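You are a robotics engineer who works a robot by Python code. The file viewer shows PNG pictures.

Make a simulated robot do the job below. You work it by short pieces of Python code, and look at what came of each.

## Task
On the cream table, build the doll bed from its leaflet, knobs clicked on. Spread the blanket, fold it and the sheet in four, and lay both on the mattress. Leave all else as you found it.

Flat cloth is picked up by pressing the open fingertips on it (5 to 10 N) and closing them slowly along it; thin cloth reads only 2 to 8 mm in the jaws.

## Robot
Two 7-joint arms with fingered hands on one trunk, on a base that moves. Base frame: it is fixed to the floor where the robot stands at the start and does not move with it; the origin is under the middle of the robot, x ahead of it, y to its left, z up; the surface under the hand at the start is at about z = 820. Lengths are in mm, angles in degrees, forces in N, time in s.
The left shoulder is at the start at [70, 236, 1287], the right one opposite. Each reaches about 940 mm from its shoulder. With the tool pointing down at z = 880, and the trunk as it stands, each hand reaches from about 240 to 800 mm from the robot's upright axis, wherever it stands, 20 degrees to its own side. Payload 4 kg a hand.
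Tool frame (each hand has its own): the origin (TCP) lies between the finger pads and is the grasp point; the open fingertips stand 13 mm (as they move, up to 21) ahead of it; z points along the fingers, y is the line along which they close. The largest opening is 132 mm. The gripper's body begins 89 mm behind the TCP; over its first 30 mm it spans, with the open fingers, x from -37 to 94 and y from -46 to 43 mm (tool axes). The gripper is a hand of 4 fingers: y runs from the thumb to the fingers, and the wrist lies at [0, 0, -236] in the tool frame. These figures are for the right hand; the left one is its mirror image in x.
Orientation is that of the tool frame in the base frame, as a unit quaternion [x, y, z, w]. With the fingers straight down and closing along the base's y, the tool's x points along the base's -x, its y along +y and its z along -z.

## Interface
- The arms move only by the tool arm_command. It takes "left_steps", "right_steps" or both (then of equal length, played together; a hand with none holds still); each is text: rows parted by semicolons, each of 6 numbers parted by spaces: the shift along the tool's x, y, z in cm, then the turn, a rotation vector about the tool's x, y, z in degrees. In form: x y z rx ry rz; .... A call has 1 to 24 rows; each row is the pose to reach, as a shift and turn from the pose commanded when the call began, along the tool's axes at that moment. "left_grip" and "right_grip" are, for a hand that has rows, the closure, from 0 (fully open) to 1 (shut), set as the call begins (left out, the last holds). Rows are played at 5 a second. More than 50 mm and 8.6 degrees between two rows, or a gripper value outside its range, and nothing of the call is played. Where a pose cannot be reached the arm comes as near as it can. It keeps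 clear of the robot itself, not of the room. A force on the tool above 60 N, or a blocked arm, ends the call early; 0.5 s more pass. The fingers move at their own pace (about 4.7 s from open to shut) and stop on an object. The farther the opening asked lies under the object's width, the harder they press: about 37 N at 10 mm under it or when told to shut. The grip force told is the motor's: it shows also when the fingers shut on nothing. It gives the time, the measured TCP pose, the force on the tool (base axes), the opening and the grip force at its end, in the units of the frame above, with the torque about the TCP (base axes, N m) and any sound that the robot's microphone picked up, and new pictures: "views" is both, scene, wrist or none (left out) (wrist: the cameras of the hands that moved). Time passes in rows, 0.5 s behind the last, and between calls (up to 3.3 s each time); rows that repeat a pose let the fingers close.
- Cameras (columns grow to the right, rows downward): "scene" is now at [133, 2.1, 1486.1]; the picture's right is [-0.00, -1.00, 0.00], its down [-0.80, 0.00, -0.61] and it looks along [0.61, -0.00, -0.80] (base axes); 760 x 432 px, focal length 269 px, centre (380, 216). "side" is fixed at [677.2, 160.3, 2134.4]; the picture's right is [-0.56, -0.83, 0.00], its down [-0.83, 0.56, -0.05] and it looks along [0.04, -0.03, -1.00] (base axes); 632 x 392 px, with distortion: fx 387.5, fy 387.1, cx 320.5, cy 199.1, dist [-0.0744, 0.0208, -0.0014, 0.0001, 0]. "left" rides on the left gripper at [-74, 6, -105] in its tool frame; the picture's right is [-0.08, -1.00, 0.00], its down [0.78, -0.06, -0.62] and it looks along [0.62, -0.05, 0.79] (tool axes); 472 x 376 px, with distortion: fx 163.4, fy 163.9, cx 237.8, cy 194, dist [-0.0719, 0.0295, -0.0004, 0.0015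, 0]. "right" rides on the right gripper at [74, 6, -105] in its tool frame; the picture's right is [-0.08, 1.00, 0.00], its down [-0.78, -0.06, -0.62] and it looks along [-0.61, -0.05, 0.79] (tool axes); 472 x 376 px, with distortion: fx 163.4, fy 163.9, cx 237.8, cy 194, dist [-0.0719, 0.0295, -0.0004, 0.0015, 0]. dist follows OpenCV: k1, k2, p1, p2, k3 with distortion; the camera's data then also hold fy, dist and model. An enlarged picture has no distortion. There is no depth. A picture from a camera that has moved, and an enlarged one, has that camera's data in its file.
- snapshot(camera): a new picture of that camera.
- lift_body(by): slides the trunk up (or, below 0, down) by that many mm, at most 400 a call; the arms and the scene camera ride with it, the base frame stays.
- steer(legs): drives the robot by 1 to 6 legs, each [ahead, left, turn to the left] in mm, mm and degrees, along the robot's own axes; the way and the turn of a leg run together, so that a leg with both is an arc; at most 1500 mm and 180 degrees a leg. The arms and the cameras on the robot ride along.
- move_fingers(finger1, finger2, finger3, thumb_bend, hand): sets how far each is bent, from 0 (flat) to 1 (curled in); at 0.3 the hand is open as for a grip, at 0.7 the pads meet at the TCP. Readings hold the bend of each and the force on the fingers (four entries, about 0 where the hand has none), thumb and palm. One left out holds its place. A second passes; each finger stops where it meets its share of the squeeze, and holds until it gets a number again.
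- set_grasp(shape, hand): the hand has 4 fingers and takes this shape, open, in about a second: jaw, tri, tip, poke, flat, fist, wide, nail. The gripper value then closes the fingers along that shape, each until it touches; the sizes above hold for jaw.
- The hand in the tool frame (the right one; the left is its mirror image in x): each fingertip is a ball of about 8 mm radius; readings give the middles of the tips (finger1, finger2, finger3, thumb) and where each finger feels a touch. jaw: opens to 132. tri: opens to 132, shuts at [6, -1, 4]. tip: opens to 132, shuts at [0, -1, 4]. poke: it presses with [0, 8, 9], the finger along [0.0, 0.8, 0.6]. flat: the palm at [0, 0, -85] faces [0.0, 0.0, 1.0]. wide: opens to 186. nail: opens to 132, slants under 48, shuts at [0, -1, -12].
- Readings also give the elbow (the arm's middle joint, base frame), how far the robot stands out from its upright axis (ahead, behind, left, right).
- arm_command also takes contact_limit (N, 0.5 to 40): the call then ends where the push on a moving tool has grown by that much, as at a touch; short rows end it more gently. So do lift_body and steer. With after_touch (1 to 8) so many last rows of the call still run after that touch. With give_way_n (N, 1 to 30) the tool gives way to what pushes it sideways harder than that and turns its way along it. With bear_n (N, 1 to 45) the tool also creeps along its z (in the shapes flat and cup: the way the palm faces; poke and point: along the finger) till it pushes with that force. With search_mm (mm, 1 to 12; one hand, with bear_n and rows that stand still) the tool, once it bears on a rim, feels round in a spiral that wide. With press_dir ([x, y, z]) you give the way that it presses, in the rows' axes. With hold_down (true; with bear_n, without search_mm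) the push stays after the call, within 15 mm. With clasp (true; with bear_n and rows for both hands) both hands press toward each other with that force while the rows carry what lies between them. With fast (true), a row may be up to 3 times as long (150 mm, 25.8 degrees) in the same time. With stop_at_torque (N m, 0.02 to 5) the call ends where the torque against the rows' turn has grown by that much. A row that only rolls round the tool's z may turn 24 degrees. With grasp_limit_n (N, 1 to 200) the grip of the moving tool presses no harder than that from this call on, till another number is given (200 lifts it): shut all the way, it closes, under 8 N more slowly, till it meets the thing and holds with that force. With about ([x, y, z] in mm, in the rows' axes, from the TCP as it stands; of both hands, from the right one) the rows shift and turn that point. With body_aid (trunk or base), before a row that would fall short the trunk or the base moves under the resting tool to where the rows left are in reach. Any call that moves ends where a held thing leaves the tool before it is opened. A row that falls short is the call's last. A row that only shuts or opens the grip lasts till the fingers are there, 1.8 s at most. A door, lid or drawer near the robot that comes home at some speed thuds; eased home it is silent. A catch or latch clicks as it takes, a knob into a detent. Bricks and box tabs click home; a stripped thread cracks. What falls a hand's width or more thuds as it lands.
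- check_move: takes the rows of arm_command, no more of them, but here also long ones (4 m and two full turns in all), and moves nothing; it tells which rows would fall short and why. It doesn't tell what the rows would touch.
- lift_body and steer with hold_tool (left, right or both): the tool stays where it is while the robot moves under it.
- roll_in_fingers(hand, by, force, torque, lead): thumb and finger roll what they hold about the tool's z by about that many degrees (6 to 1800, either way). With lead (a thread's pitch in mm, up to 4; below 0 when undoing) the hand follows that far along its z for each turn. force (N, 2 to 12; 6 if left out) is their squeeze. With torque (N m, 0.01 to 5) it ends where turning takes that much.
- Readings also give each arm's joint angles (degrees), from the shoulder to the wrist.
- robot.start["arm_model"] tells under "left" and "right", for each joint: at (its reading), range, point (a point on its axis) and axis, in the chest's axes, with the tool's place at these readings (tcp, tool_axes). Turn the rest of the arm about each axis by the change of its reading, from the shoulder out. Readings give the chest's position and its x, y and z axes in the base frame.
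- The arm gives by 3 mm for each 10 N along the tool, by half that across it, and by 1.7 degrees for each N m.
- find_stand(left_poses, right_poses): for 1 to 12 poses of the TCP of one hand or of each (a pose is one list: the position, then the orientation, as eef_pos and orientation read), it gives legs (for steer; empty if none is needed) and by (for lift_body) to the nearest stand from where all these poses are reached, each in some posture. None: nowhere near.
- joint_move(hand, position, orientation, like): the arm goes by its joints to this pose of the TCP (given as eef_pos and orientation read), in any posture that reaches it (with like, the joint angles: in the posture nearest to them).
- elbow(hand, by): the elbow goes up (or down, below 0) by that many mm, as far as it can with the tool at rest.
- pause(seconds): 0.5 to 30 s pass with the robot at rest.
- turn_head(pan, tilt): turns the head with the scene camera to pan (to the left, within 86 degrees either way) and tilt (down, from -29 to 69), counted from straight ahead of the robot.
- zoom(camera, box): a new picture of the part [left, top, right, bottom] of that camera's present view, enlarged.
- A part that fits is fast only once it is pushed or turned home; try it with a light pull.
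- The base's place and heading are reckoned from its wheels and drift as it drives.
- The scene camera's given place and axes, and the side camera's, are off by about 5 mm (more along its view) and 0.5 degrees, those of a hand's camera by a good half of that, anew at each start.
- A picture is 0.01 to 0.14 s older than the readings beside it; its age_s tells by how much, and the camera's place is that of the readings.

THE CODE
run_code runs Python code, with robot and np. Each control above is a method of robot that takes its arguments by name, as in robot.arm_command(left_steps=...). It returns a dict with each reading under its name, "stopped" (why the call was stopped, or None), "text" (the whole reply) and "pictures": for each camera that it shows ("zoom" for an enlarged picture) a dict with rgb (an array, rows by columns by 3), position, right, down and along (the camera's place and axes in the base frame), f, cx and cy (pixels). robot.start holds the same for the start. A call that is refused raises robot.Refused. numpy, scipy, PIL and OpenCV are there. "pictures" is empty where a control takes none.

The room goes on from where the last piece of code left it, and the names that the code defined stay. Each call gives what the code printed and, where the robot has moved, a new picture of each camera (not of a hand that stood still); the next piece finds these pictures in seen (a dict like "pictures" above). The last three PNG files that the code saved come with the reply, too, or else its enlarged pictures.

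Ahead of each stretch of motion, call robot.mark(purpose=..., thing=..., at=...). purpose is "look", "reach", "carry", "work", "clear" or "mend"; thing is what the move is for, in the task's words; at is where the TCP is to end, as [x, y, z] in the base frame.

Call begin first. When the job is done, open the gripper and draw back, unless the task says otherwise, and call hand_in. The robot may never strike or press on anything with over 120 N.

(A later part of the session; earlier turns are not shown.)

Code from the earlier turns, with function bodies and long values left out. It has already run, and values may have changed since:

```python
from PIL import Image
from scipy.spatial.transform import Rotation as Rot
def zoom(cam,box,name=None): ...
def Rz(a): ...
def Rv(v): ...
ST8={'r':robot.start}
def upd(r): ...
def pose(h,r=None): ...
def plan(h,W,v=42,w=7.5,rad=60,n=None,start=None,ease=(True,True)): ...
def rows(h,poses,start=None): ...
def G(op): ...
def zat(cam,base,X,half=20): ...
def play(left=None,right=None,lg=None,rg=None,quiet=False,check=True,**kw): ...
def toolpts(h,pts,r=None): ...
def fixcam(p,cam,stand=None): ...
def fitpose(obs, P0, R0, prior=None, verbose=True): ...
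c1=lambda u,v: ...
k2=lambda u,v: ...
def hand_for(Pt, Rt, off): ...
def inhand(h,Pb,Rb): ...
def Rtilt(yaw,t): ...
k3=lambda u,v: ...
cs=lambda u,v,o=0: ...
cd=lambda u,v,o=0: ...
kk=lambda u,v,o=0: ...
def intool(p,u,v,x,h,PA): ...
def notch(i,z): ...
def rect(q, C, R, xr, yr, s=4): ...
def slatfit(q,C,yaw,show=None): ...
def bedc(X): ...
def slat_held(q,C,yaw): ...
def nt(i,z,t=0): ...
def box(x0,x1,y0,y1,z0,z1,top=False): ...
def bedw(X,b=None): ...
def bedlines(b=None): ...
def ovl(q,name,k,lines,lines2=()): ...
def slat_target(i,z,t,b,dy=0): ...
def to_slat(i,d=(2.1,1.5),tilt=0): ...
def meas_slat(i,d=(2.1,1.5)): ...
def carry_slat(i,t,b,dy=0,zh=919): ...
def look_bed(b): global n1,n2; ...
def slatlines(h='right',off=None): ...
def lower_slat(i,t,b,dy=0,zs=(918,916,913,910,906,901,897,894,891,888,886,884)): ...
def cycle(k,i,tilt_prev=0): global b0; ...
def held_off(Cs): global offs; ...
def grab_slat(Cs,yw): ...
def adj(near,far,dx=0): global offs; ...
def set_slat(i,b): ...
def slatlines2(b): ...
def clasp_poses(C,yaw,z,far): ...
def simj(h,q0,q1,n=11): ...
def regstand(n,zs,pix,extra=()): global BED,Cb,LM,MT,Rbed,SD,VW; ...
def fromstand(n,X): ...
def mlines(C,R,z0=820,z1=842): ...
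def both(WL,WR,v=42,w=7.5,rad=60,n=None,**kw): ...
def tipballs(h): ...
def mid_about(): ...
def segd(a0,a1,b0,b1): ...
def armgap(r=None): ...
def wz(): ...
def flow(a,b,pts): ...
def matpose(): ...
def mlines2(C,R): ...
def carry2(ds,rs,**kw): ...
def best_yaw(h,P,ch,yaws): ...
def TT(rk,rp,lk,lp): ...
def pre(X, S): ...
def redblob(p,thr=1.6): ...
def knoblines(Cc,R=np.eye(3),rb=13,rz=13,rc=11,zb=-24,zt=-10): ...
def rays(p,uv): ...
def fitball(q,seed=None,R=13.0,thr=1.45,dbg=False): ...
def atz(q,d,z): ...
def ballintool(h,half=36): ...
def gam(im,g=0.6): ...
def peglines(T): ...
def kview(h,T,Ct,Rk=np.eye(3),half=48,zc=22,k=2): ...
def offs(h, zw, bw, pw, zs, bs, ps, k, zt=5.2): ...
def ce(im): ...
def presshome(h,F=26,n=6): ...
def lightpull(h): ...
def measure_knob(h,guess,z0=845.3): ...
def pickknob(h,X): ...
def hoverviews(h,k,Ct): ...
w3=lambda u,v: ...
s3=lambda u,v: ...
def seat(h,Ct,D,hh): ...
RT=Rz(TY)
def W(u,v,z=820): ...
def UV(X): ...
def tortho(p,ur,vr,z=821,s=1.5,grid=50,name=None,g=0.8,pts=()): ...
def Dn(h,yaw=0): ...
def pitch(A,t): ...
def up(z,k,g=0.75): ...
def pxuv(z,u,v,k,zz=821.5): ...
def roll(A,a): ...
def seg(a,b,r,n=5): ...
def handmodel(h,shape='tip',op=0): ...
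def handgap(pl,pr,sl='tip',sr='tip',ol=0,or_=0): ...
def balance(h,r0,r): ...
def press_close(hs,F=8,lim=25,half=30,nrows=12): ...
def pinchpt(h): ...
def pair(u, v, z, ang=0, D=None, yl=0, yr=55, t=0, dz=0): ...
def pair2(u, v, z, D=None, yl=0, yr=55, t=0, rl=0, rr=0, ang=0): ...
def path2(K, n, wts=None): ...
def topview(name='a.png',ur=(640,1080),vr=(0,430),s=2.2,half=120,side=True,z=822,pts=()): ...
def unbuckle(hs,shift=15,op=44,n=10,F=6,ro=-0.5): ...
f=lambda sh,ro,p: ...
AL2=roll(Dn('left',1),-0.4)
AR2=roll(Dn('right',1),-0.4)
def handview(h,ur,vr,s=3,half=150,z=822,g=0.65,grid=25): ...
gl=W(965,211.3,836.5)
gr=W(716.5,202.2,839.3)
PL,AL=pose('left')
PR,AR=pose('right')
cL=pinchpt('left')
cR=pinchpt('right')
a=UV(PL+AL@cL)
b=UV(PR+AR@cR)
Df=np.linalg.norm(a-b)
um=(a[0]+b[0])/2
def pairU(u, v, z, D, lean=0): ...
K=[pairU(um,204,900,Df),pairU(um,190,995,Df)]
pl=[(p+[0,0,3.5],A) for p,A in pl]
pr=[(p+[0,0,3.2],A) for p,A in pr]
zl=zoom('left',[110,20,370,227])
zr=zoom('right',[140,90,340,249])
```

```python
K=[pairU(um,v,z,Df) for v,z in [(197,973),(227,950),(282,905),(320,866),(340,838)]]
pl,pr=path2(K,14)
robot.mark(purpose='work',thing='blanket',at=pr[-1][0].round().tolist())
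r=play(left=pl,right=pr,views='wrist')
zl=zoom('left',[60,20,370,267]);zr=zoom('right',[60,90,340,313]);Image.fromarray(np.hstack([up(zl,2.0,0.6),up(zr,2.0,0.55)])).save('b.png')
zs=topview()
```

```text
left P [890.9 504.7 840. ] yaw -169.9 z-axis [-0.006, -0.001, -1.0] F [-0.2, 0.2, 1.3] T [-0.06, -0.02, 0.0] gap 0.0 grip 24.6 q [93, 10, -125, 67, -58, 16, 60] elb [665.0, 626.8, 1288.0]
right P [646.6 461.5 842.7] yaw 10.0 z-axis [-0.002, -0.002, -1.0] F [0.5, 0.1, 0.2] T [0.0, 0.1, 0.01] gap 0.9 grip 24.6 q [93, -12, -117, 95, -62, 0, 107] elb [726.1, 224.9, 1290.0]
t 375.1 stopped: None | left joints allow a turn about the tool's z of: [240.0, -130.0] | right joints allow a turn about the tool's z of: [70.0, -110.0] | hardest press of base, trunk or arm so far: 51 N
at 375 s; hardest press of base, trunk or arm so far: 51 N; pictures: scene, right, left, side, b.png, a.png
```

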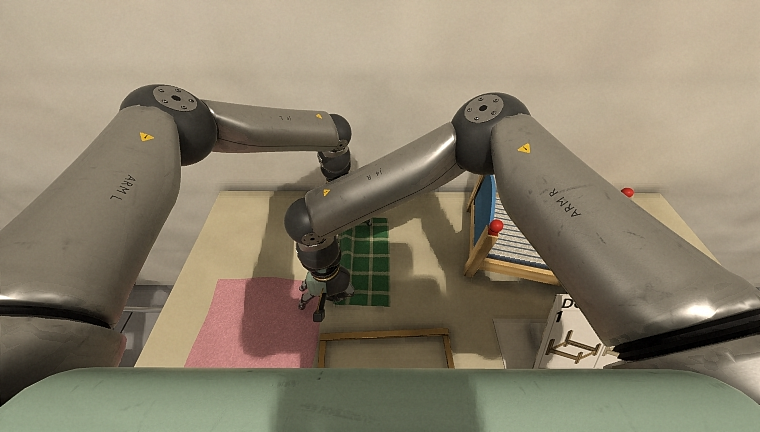

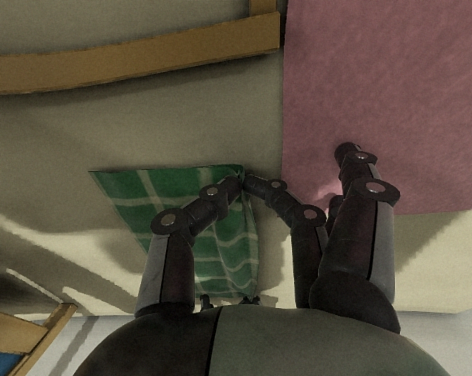

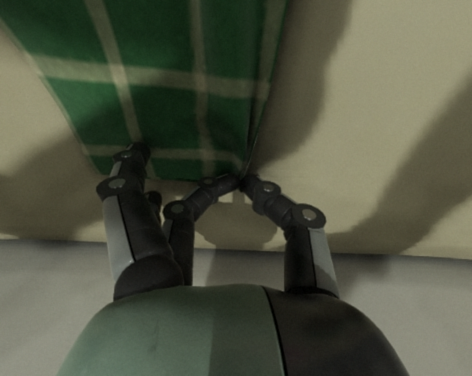

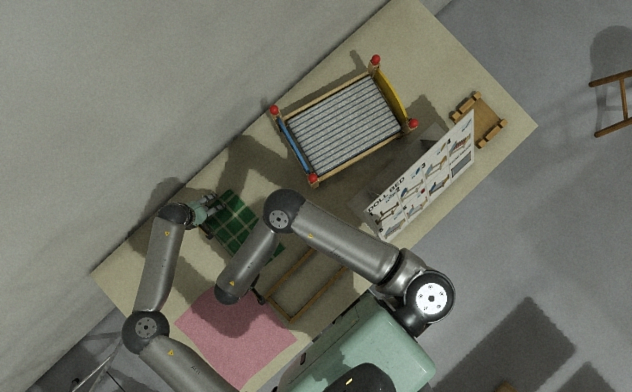

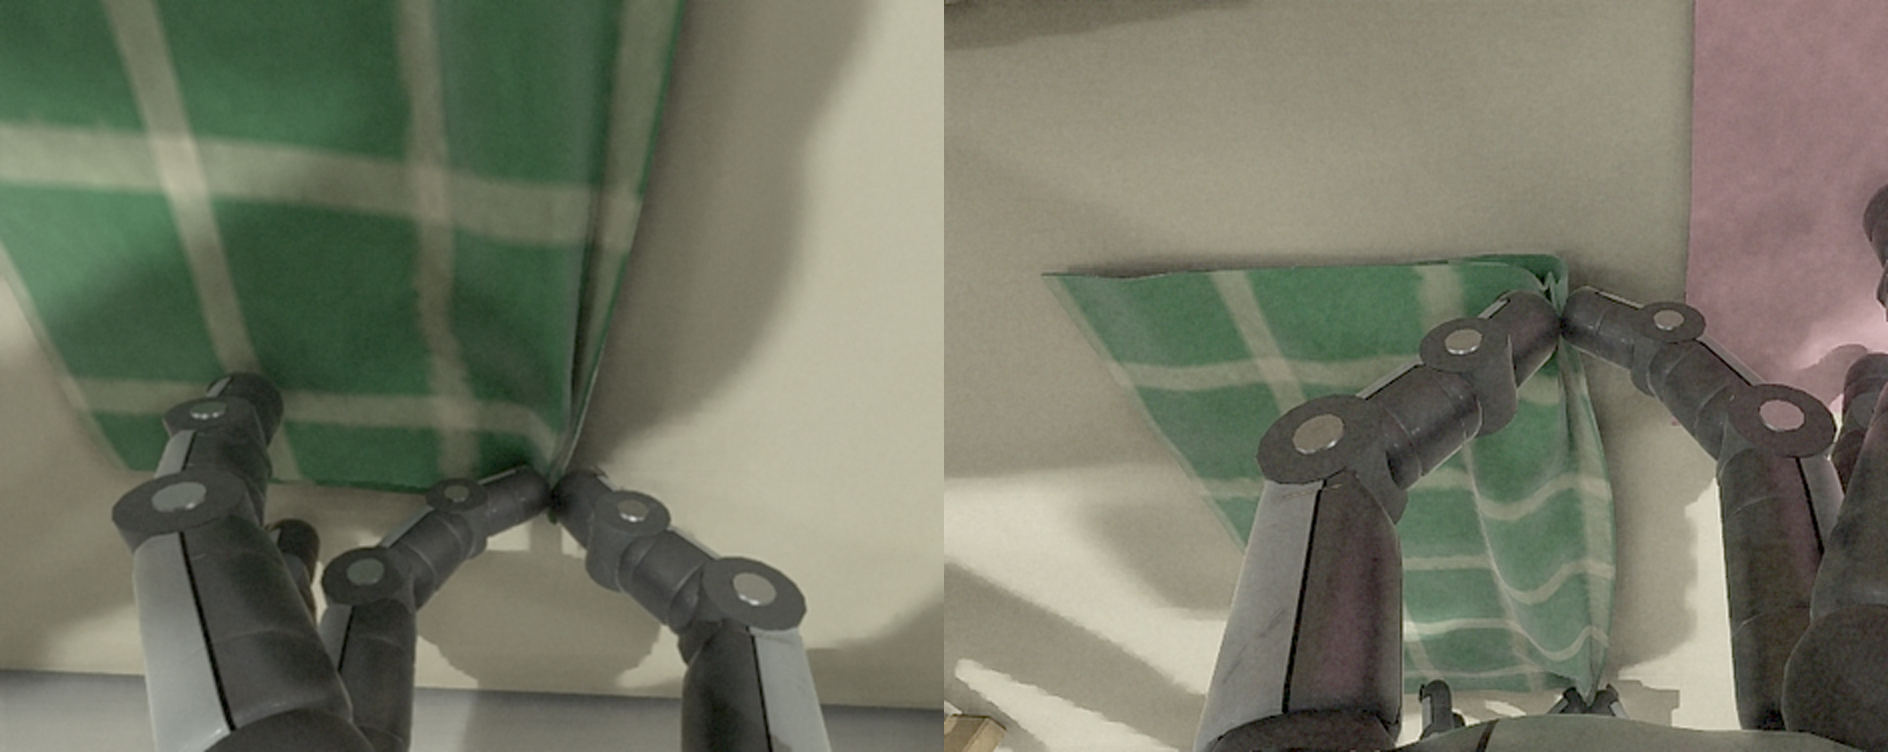

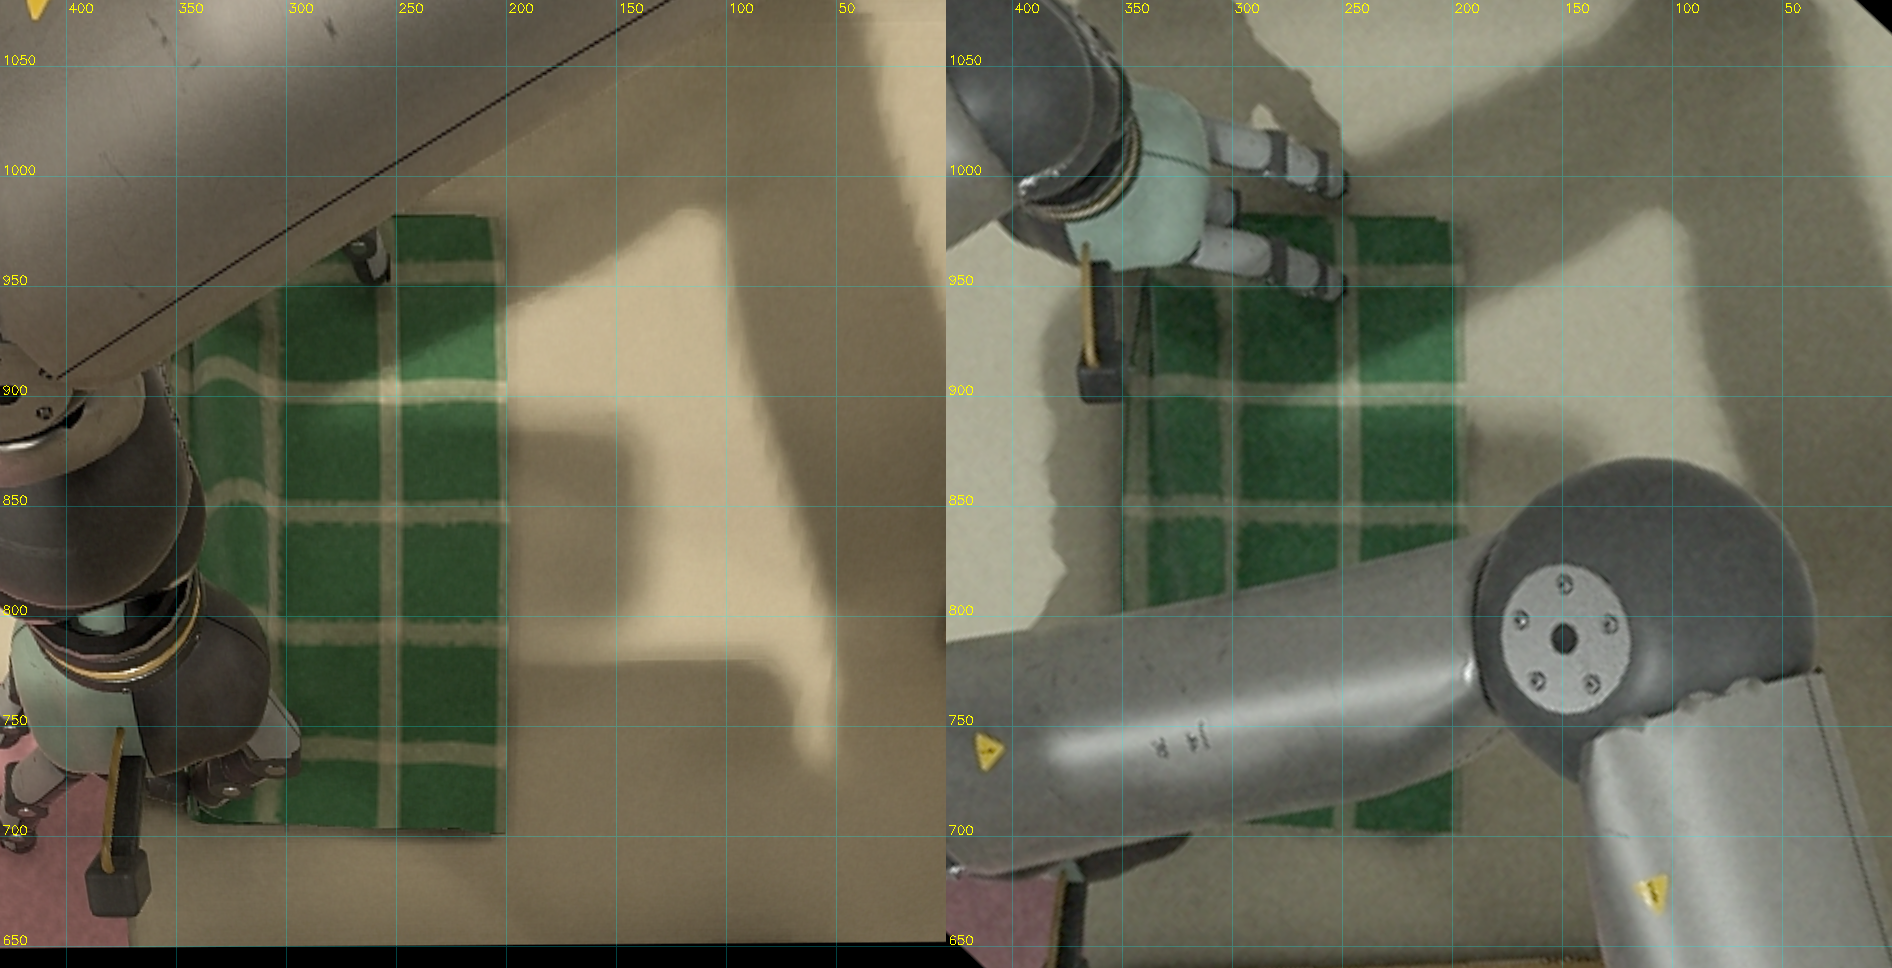

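```python
_hm=handmodel
def handmodel(h,shape='tip',op=0):
    a,r_=_hm(h,shape,op);s=1 if h=='right' else -1
    return np.vstack([a,[[-54*s,0,-125],[-54*s,0,-150]]]),np.r_[r_,16,16]
def sbs(h,lean=11,ang=0,ro=-0.2):
    # side by side on a crease along v: closing along u, cameras and wrists outward
    sg=1 if h=='left' else -1
    return roll(Rv(RT@Rz(ang)@np.array([-sg*lean,0,0.]))@Dn(h,ang-sg*90),ro)
PL,AL=pose('left');PR,AR=pose('right')
hl=(W(842,343,0)+[0,0,834]-50*sbs('left')[:,2],sbs('left'));hr=(W(842,223,0)+[0,0,837]-50*sbs('right')[:,2],sbs('right'))
relL=[(PL+W(0,v,z),AL) for v,z in ((1,0.5),(2,1),(4,3),(7,8))];relR=[(PR+W(0,v,z),AR) for v,z in ((1,0.5),(2,1),(4,3),(7,8))]
pl=plan('left',[(PL+W(0,10,45),AL),(W(930,365,890),Dn('left',-45)),hl],n=17,start=relL[-1],rad=25)
pr=plan('right',[(PR+W(0,8,45),AR),(W(740,240,892),Dn('right',45)),hr],n=17,start=relR[-1],rad=25)
print([handgap(x,y,ol=38,or_=38) for x,y in zip(pl,pr)],max(np.degrees(Rot.from_matrix(a[1].T@b[1]).magnitude()) for p in (pl,pr) for a,b in zip(p[:-1],p[1:])))
print(handgap((W(842,343,836),sbs('left')),(W(842,223,838),sbs('right'))))
print(robot.check_move(left_steps=rows('left',relL+pl),right_steps=rows('right',relR+pr))['text'][:100])
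```

```text
[80, 73, 71, 73, 80, 90, 98, 92, 87, 71, 59, 55, 46, 40, 45, 46, 49] 6.2891147057692445
30
every row is in reach
left fingertips at the last pose, as now bent (base frame): [[686.0, 504.0, 87
at 375 s; hardest press of base, trunk or arm so far: 51 N; pictures: scene, side
```

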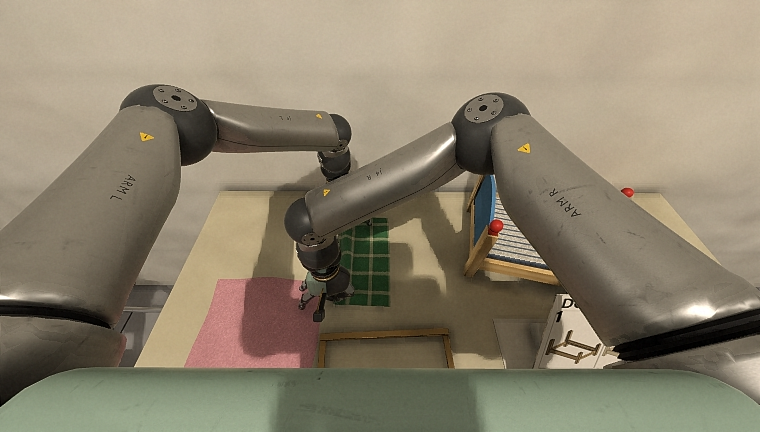

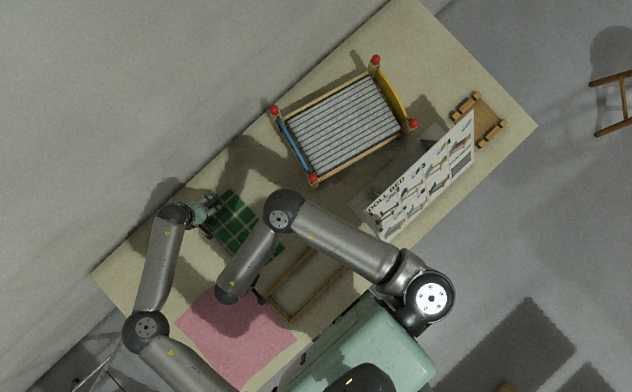

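```python
robot.mark(purpose='reach',thing='blanket',at=hr[0].round().tolist())
r=play(left=relL+pl,right=relR+pr,lg=G(48),rg=G(48),views='wrist');print(armgap())
Image.fromarray(np.hstack([handview('left',(680,1000),(180,400),3.0),handview('right',(680,1000),(180,400),3.0)])).save('b.png')
zs=topview()
```

```text
left P [766.6 496.3 881.9] yaw 100.0 z-axis [0.03, -0.184, -0.982] F [0.1, 0.1, 0.2] T [-0.01, 0.02, -0.01] gap 48.8 grip 0.1 q [103, 31, -128, 107, -47, 6, -17] elb [603.1, 740.9, 1342.9]
right P [791.4 357.9 885.4] yaw 100.2 z-axis [-0.04, 0.191, -0.981] F [0.9, -0.4, -0.9] T [0.12, 0.14, 0.02] gap 48.3 grip 0.0 q [104, 15, -127, 102, -44, 8, -4] elb [757.9, 63.0, 1353.0]
t 379.8 stopped: None | left joints allow a turn about the tool's z of: [160.0, -200.0] | right joints allow a turn about the tool's z of: [190.0, -180.0] | hardest press of base, trunk or arm so far: 51 N
180
at 380 s; hardest press of base, trunk or arm so far: 51 N; pictures: scene, right, left, side, b.png, a.png
```

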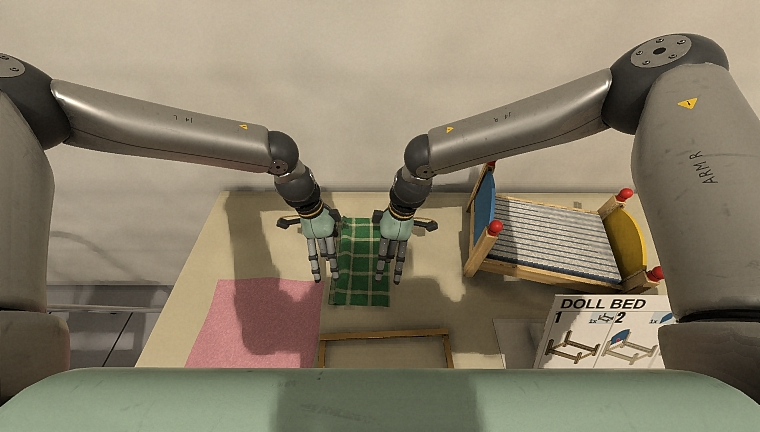

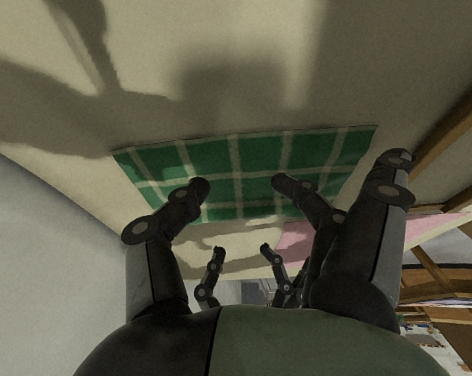

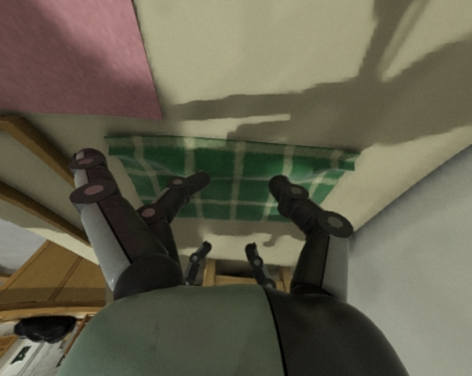

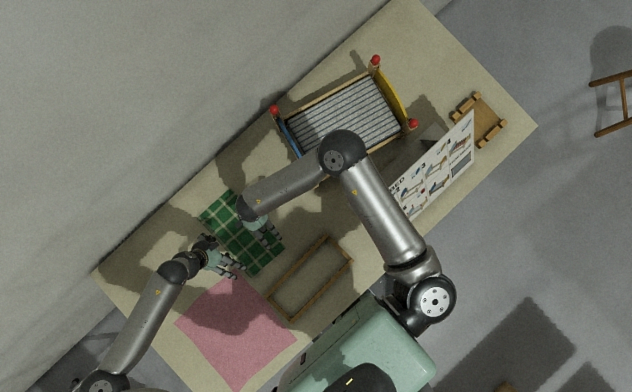

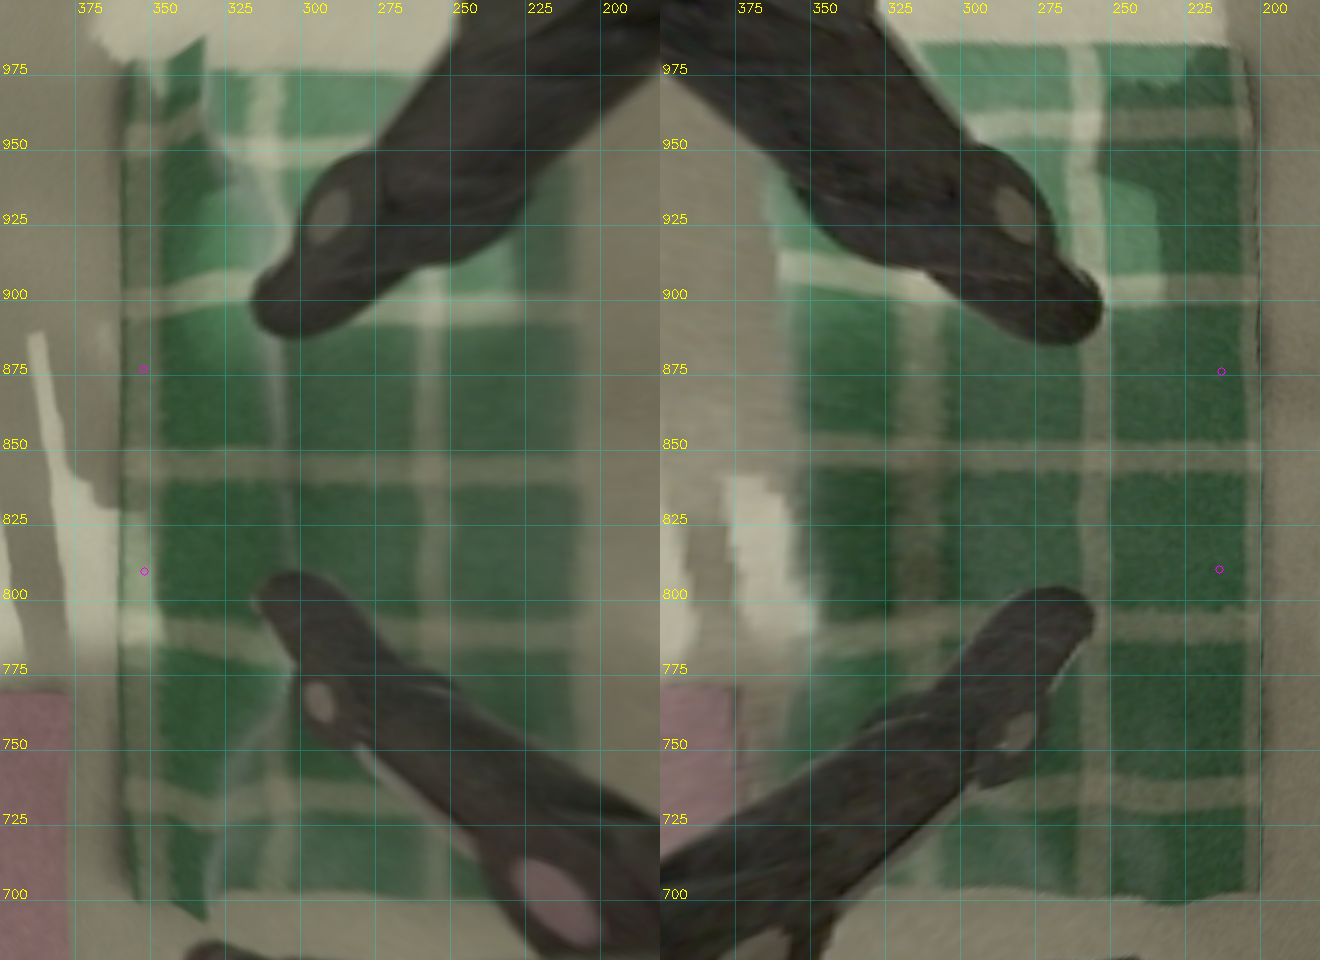

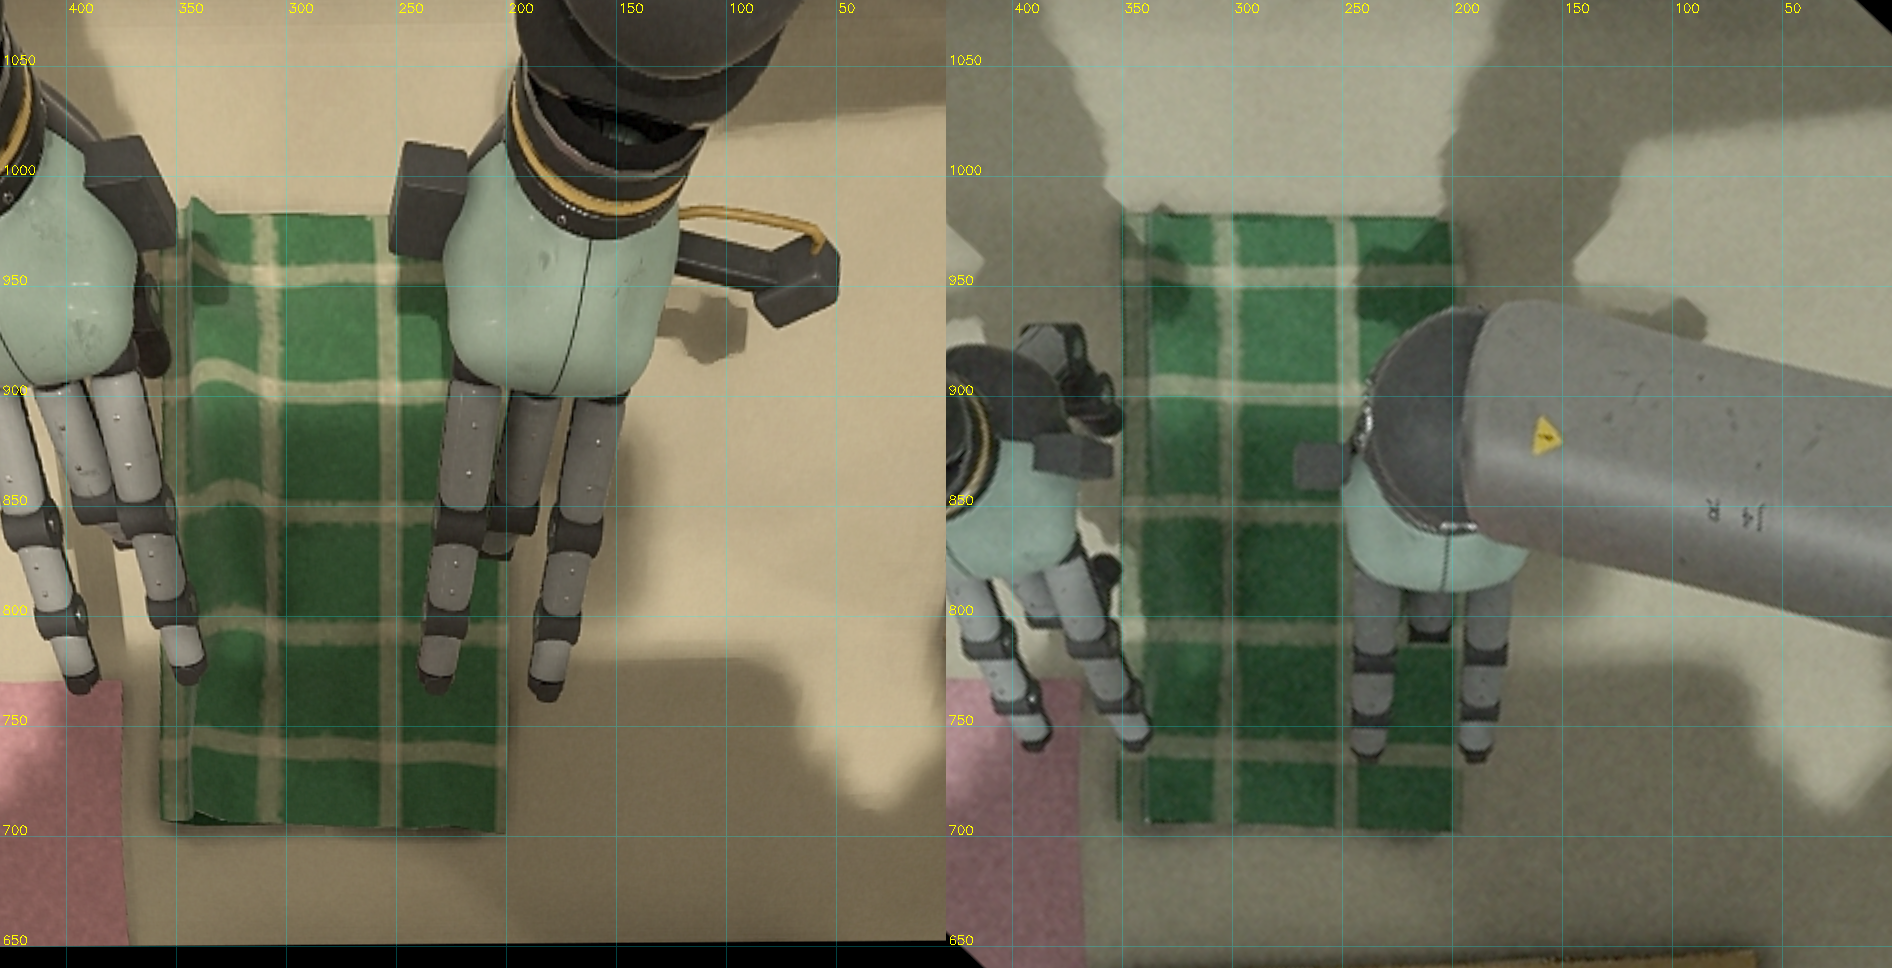

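```python
gl=W(837.5,344,838.5);gr=W(841,224.5,841.5)
r=both([(gl,sbs('left',ro=0.1))],[(gr,sbs('right',ro=0.1))],n=5)
robot.mark(purpose='work',thing='blanket',at=gr.round().tolist())
r=press_close(['left','right'],half=33,nrows=14,F=9)
zl=zoom('left',[160,120,330,255]);zr=zoom('right',[155,115,325,250]);Image.fromarray(np.hstack([up(zl,2.0,0.6),up(zr,2.0,0.55)])).save('b.png')
```

```text
left P [762.8 486.2 838.3] yaw 99.9 z-axis [0.038, -0.193, -0.98] F [-0.4, 0.0, 0.3] T [0.01, -0.06, 0.02] gap 48.8 grip 0.1 q [96, 31, -125, 104, -46, 1, -20] elb [609.1, 739.2, 1302.1]
right P [787.7 370.2 840.8] yaw 100.2 z-axis [-0.031, 0.184, -0.982] F [0.6, -0.2, -0.8] T [0.07, 0.12, 0.02] gap 48.3 grip 0.0 q [98, 11, -128, 97, -42, 5, -5] elb [761.9, 85.1, 1320.1]
t 381.2 stopped: None | left joints allow a turn about the tool's z of: [160.0, -200.0] | right joints allow a turn about the tool's z of: [200.0, -170.0] | hardest press of base, trunk or arm so far: 51 N
left P [762.6 484.9 834.3] yaw 99.9 z-axis [0.037, -0.195, -0.98] F [-1.3, 2.0, 9.5] T [-0.01, 0.1, -0.02] gap 49.0 grip 0.2 q [95, 30, -125, 103, -46, 1, -20] elb [610.9, 737.1, 1297.9]
right P [788.2 371.2 837.6] yaw 100.2 z-axis [-0.026, 0.183, -0.983] F [-0.1, -2.4, 9.8] T [0.08, 0.01, -0.04] gap 49.7 grip 0.2 q [98, 11, -128, 96, -42, 4, -5] elb [761.8, 86.9, 1316.0]
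t 382.5 stopped: None | left_mean force: [-0.85, 1.26, 5.91] | right_mean force: [0.42, -1.79, 6.08] | left joints allow a turn about the tool's z of: [160.0, -200.0] | right joints allow a turn about the tool's z of: [200.0, -170.0] | hardest press of base, trunk or arm so far: 51 N
left load at x -0 y 17, 9.2 N; roll -0.46
right load at x 1 y -12, 10.6 N; roll 0.34
left P [764.6 483.8 834.3] yaw 100.0 z-axis [0.031, -0.198, -0.98] F [1.0, -0.7, 7.7] T [0.02, -0.09, 0.01] gap 1.6 grip 24.9 q [95, 30, -125, 103, -46, 1, -20] elb [612.1, 736.0, 1298.1]
right P [788.5 372.4 836.2] yaw 100.2 z-axis [-0.022, 0.187, -0.982] F [1.8, 0.4, 4.7] T [0.12, 0.04, 0.01] gap 11.3 grip 24.6 q [98, 11, -128, 97, -42, 4, -5] elb [762.0, 86.9, 1315.0]
t 385.8 stopped: None | left_mean force: [0.86, 0.3, 8.94] | left_touch: [-, -, -, [-6.0, -11.3, 13.8]] | right_mean force: [1.27, -0.35, 8.52] | left joints allow a turn about the tool's z of: [160.0, -200.0] | right joints allow a turn about the tool's z of: [200.0, -170.0] | hardest press of base, trunk or arm so far: 51 N
[0.0, 0.1, 0.1, 0.0, 0.5, 0.1] [[-22.7, 95.4, -5.6], [0.1, 8.9, 4.5], [23.6, 94.7, -6.7], [-0.3, -9.4, 2.8]]
[0.0, 0.1, 0.0, 0.1, 0.1, 0.1] [[23.2, 96.0, -6.1], [0.3, 4.7, 2.1], [-22.8, 97.8, -7.9], [0.2, -13.4, 1.2]]
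at 386 s; hardest press of base, trunk or arm so far: 51 N; pictures: scene, right, left, side, b.png
```

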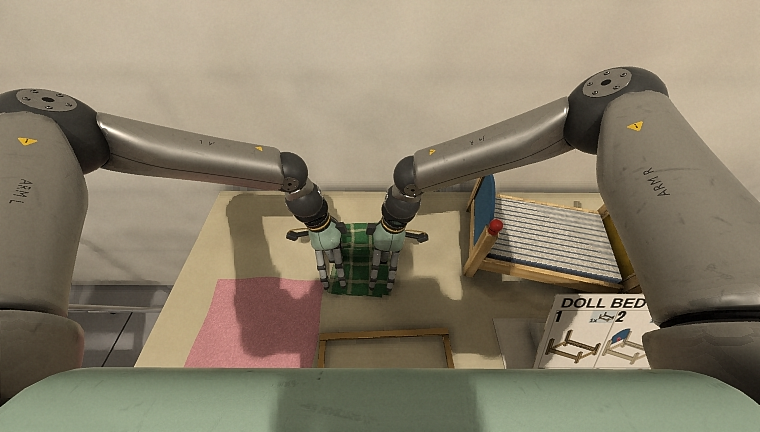

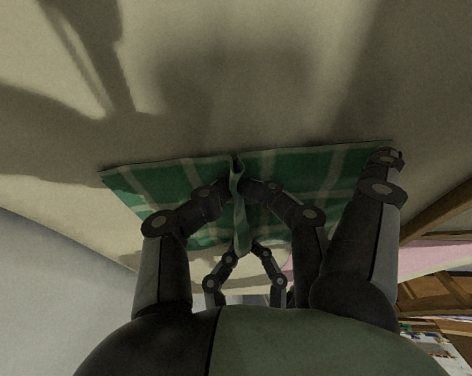

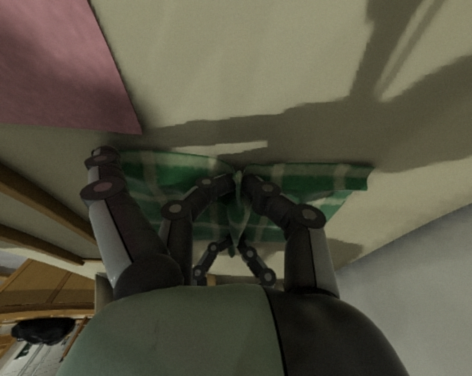

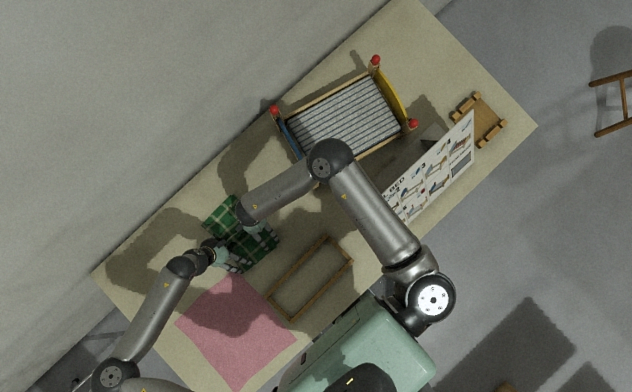

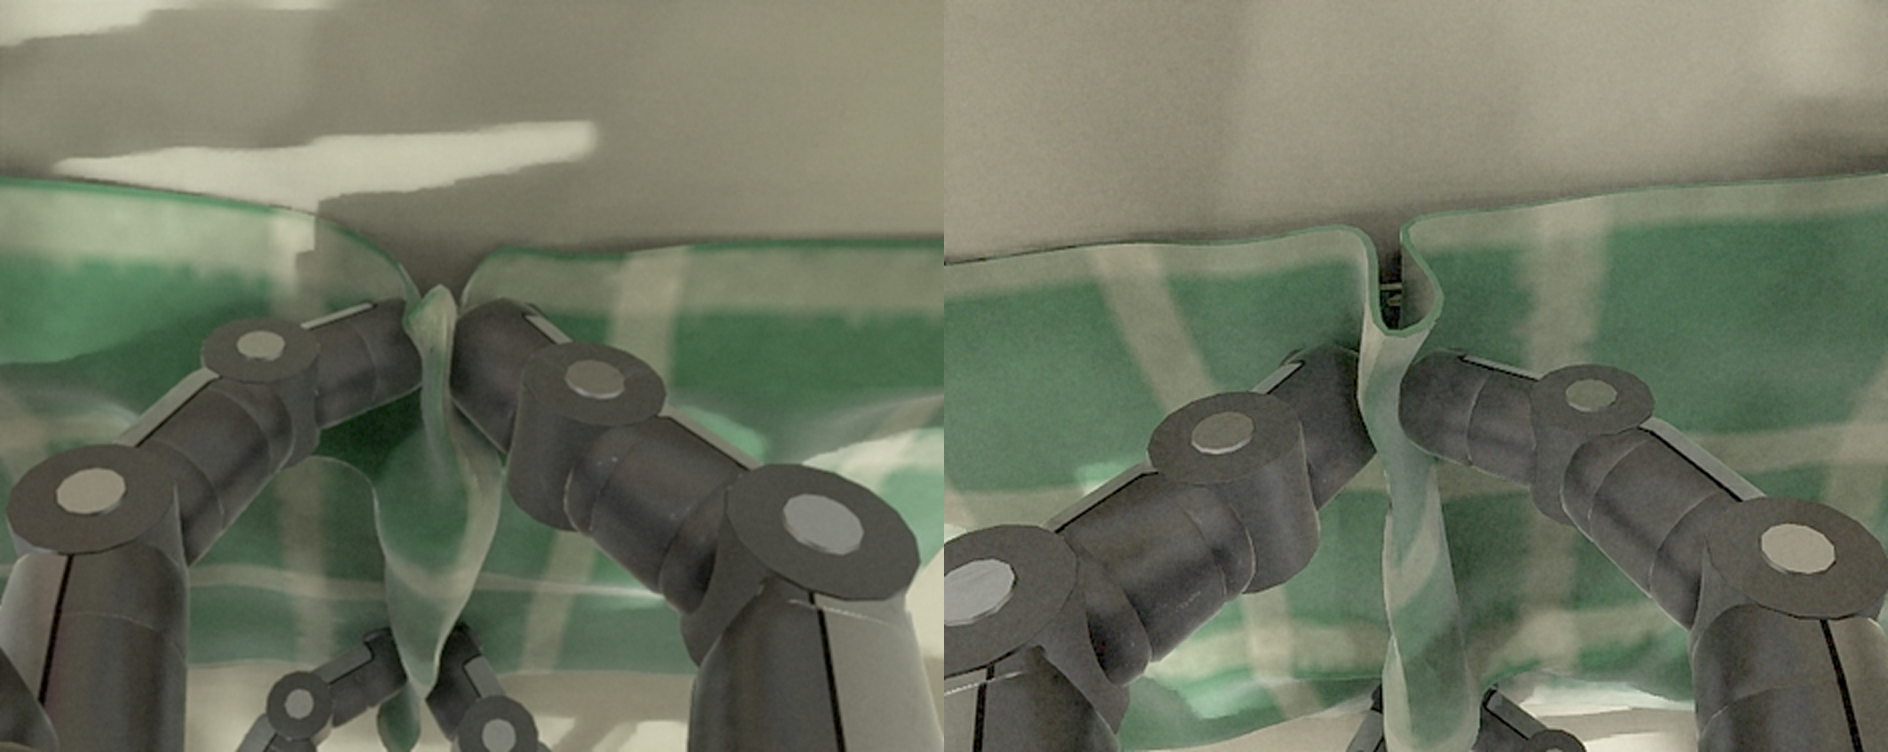

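```python
def held():
    global cL,cR
    cL=pinchpt('left');cR=pinchpt('right');PL,AL=pose('left');PR,AR=pose('right');return UV(PL+AL@cL),UV(PR+AR@cR)
def pairV(u,v,z,D,lean=11,ang=0,pit=0,dzl=-2):
    e=Rz(ang)@[0,1,0];out=[]
    for h,sg,c,dz in (('left',1,cL,dzl),('right',-1,cR,0)):
        A=Rv(RT@np.array([0,-pit,0.]))@sbs(h,lean,ang,0);out.append((RT@(np.array([u,v,z+dz])+sg*e*D/2)-A@c,A))
    return out
a,b=held();Df=np.linalg.norm(a-b);print(a,b,Df);vm=(a[1]+b[1])/2
K=[pairV(838,vm,890,Df),pairV(812,vm,972,Df)]
pl,pr=path2(K,8);pl=[(p+[0,0,3.5],A) for p,A in pl];pr=[(p+[0,0,2.5],A) for p,A in pr]
robot.mark(purpose='work',thing='blanket',at=pr[-1][0].round().tolist())
r=play(left=pl,right=pr,views='both');print(armgap())
pS=fixcam(r['pictures']['scene'],'scene');za=zat('scene',pS,W(812,vm,910),65);Image.fromarray(up(za,2.2,0.65)).save('a.png')
zl=zoom('left',[170,70,310,200]);zr=zoom('right',[170,70,310,200]);Image.fromarray(np.hstack([up(zl,2.0,0.6),up(zr,2.0,0.55)])).save('b.png')
```

```text
[838.4 340.1 830.7] [846.4 226.9 834.6] 113.5273605578678
left P [737.1 480.2 974.1] yaw 100.6 z-axis [0.031, -0.184, -0.982] F [-0.1, -0.2, -0.1] T [0.03, -0.01, 0.0] gap 1.4 grip 24.5 q [111, 36, -118, 118, -58, 10, -9] elb [576.1, 759.0, 1382.1]
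right P [754.4 365.9 974.4] yaw 100.3 z-axis [-0.035, 0.185, -0.982] F [0.6, -0.2, -1.2] T [0.09, 0.12, 0.01] gap 11.3 grip 24.6 q [113, 17, -119, 112, -50, 11, 5] elb [741.9, 49.1, 1408.0]
t 387.8 stopped: None | left joints allow a turn about the tool's z of: [170.0, -180.0] | right joints allow a turn about the tool's z of: [170.0, -190.0] | hardest press of base, trunk or arm so far: 51 N
153
at 389 s; hardest press of base, trunk or arm so far: 51 N; pictures: scene, right, left, side, a.png, b.png
```

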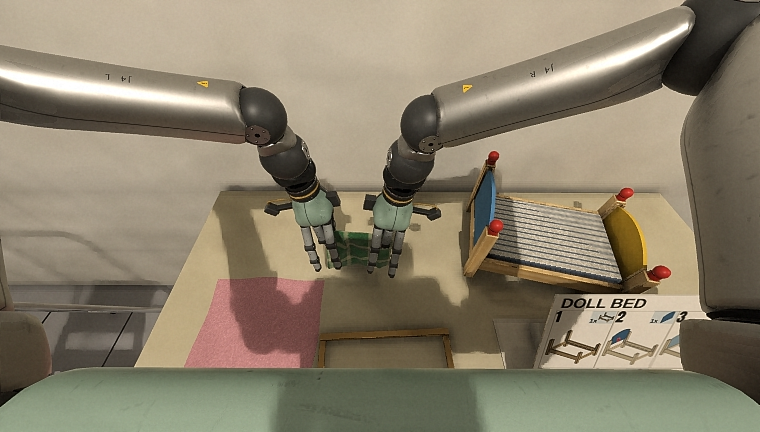

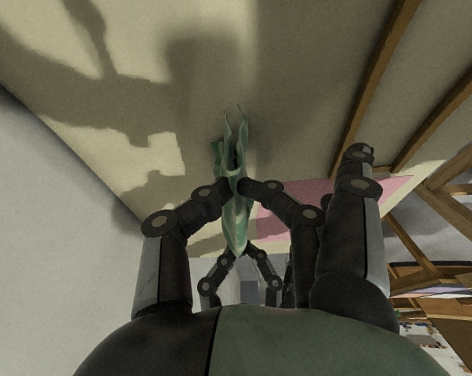

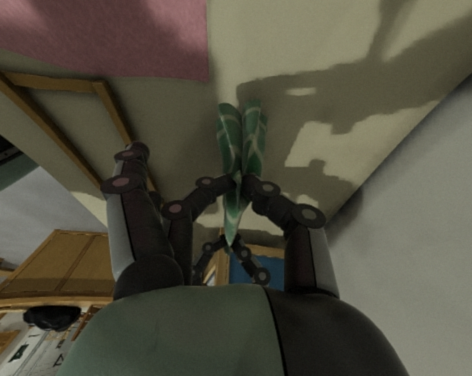

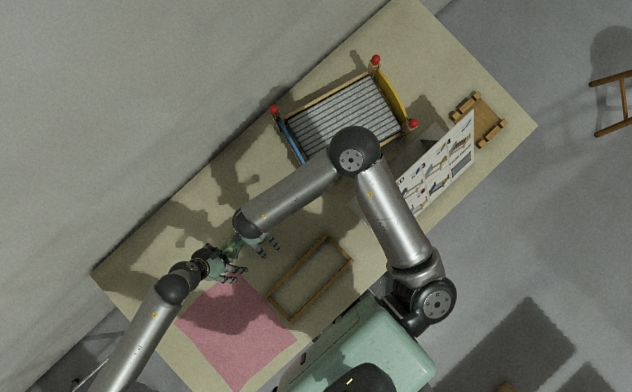

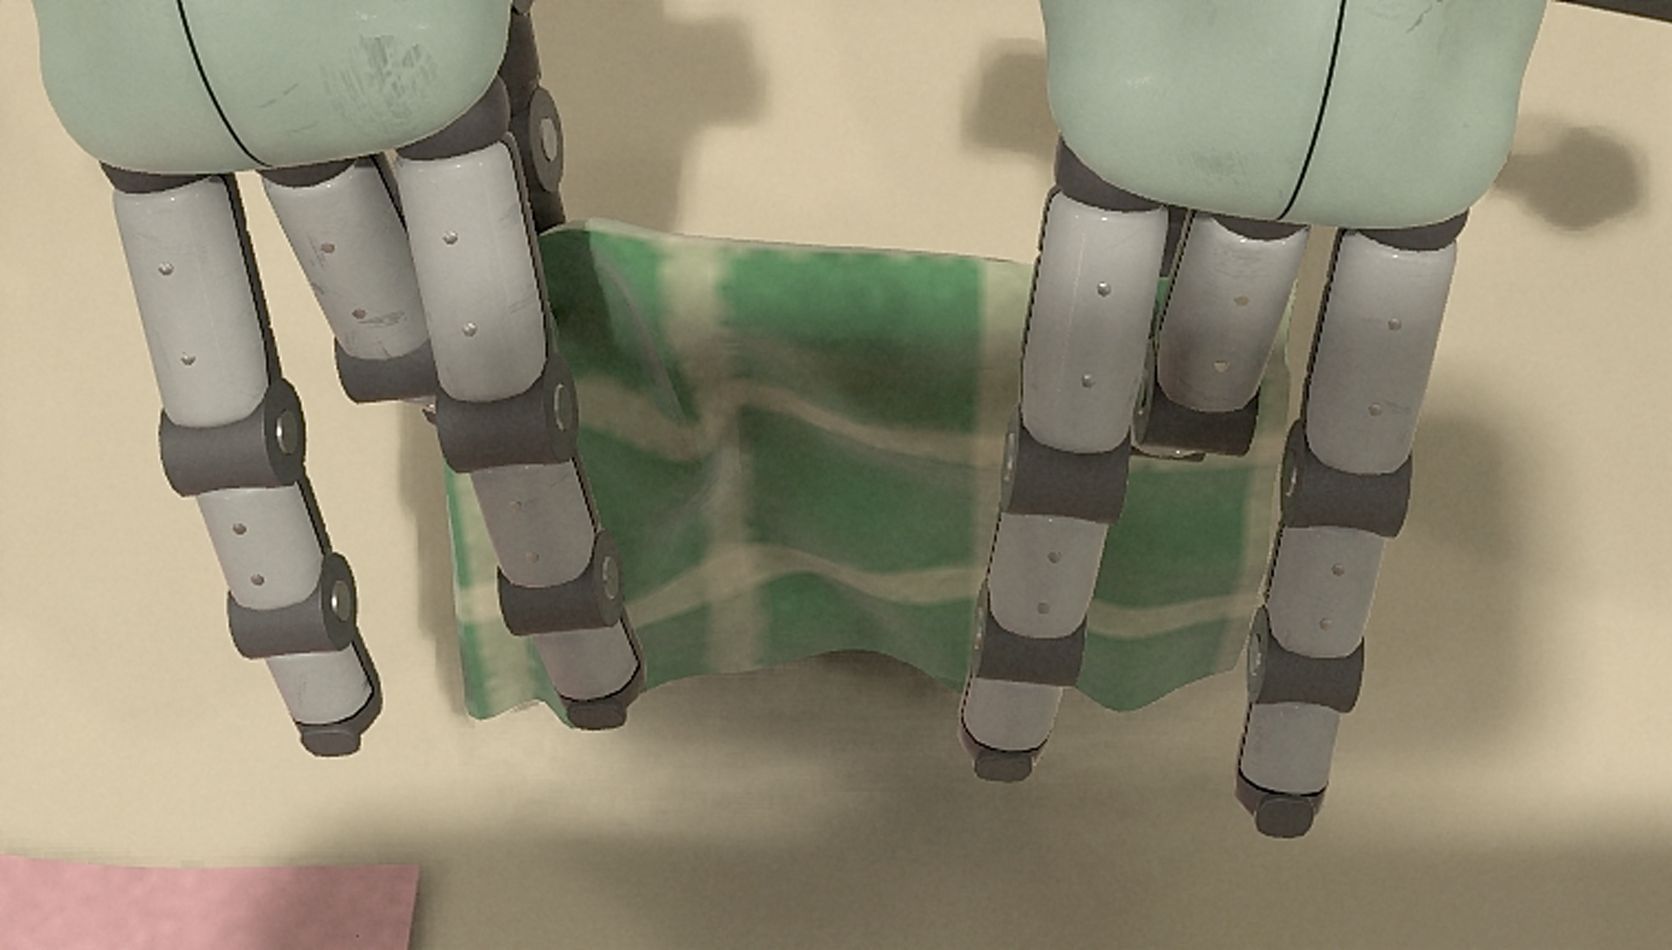

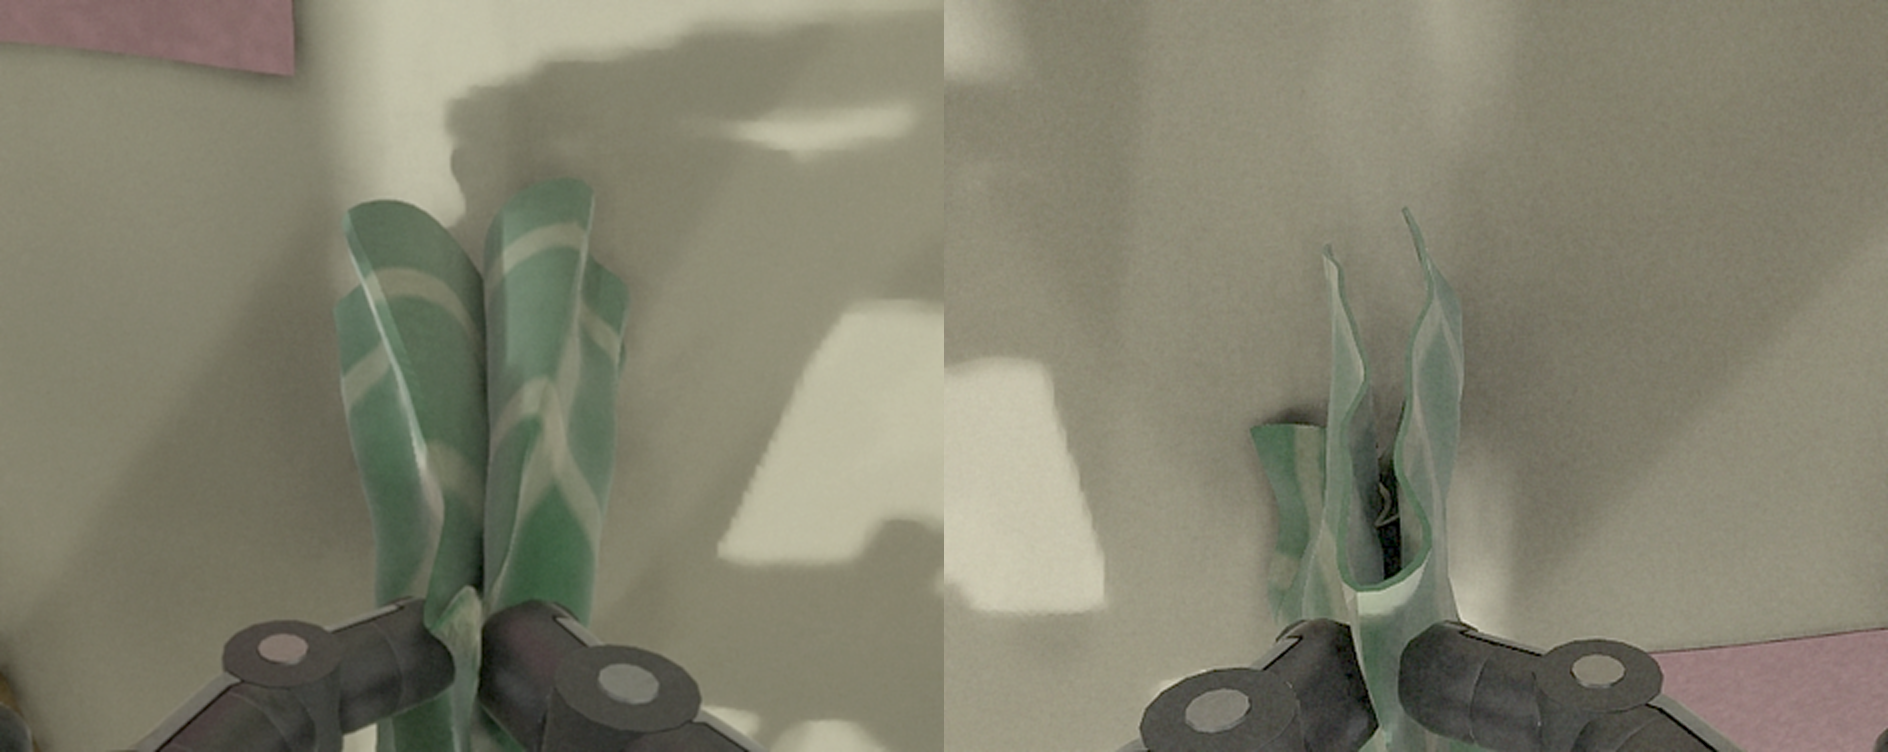

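```python
import inspect
print(held())
```

```text
(array([810.7, 341.5, 970.5]), array([811.6, 226.6, 972.7]))
at 389 s; hardest press of base, trunk or arm so far: 51 N; pictures: none, as the robot has not moved
```

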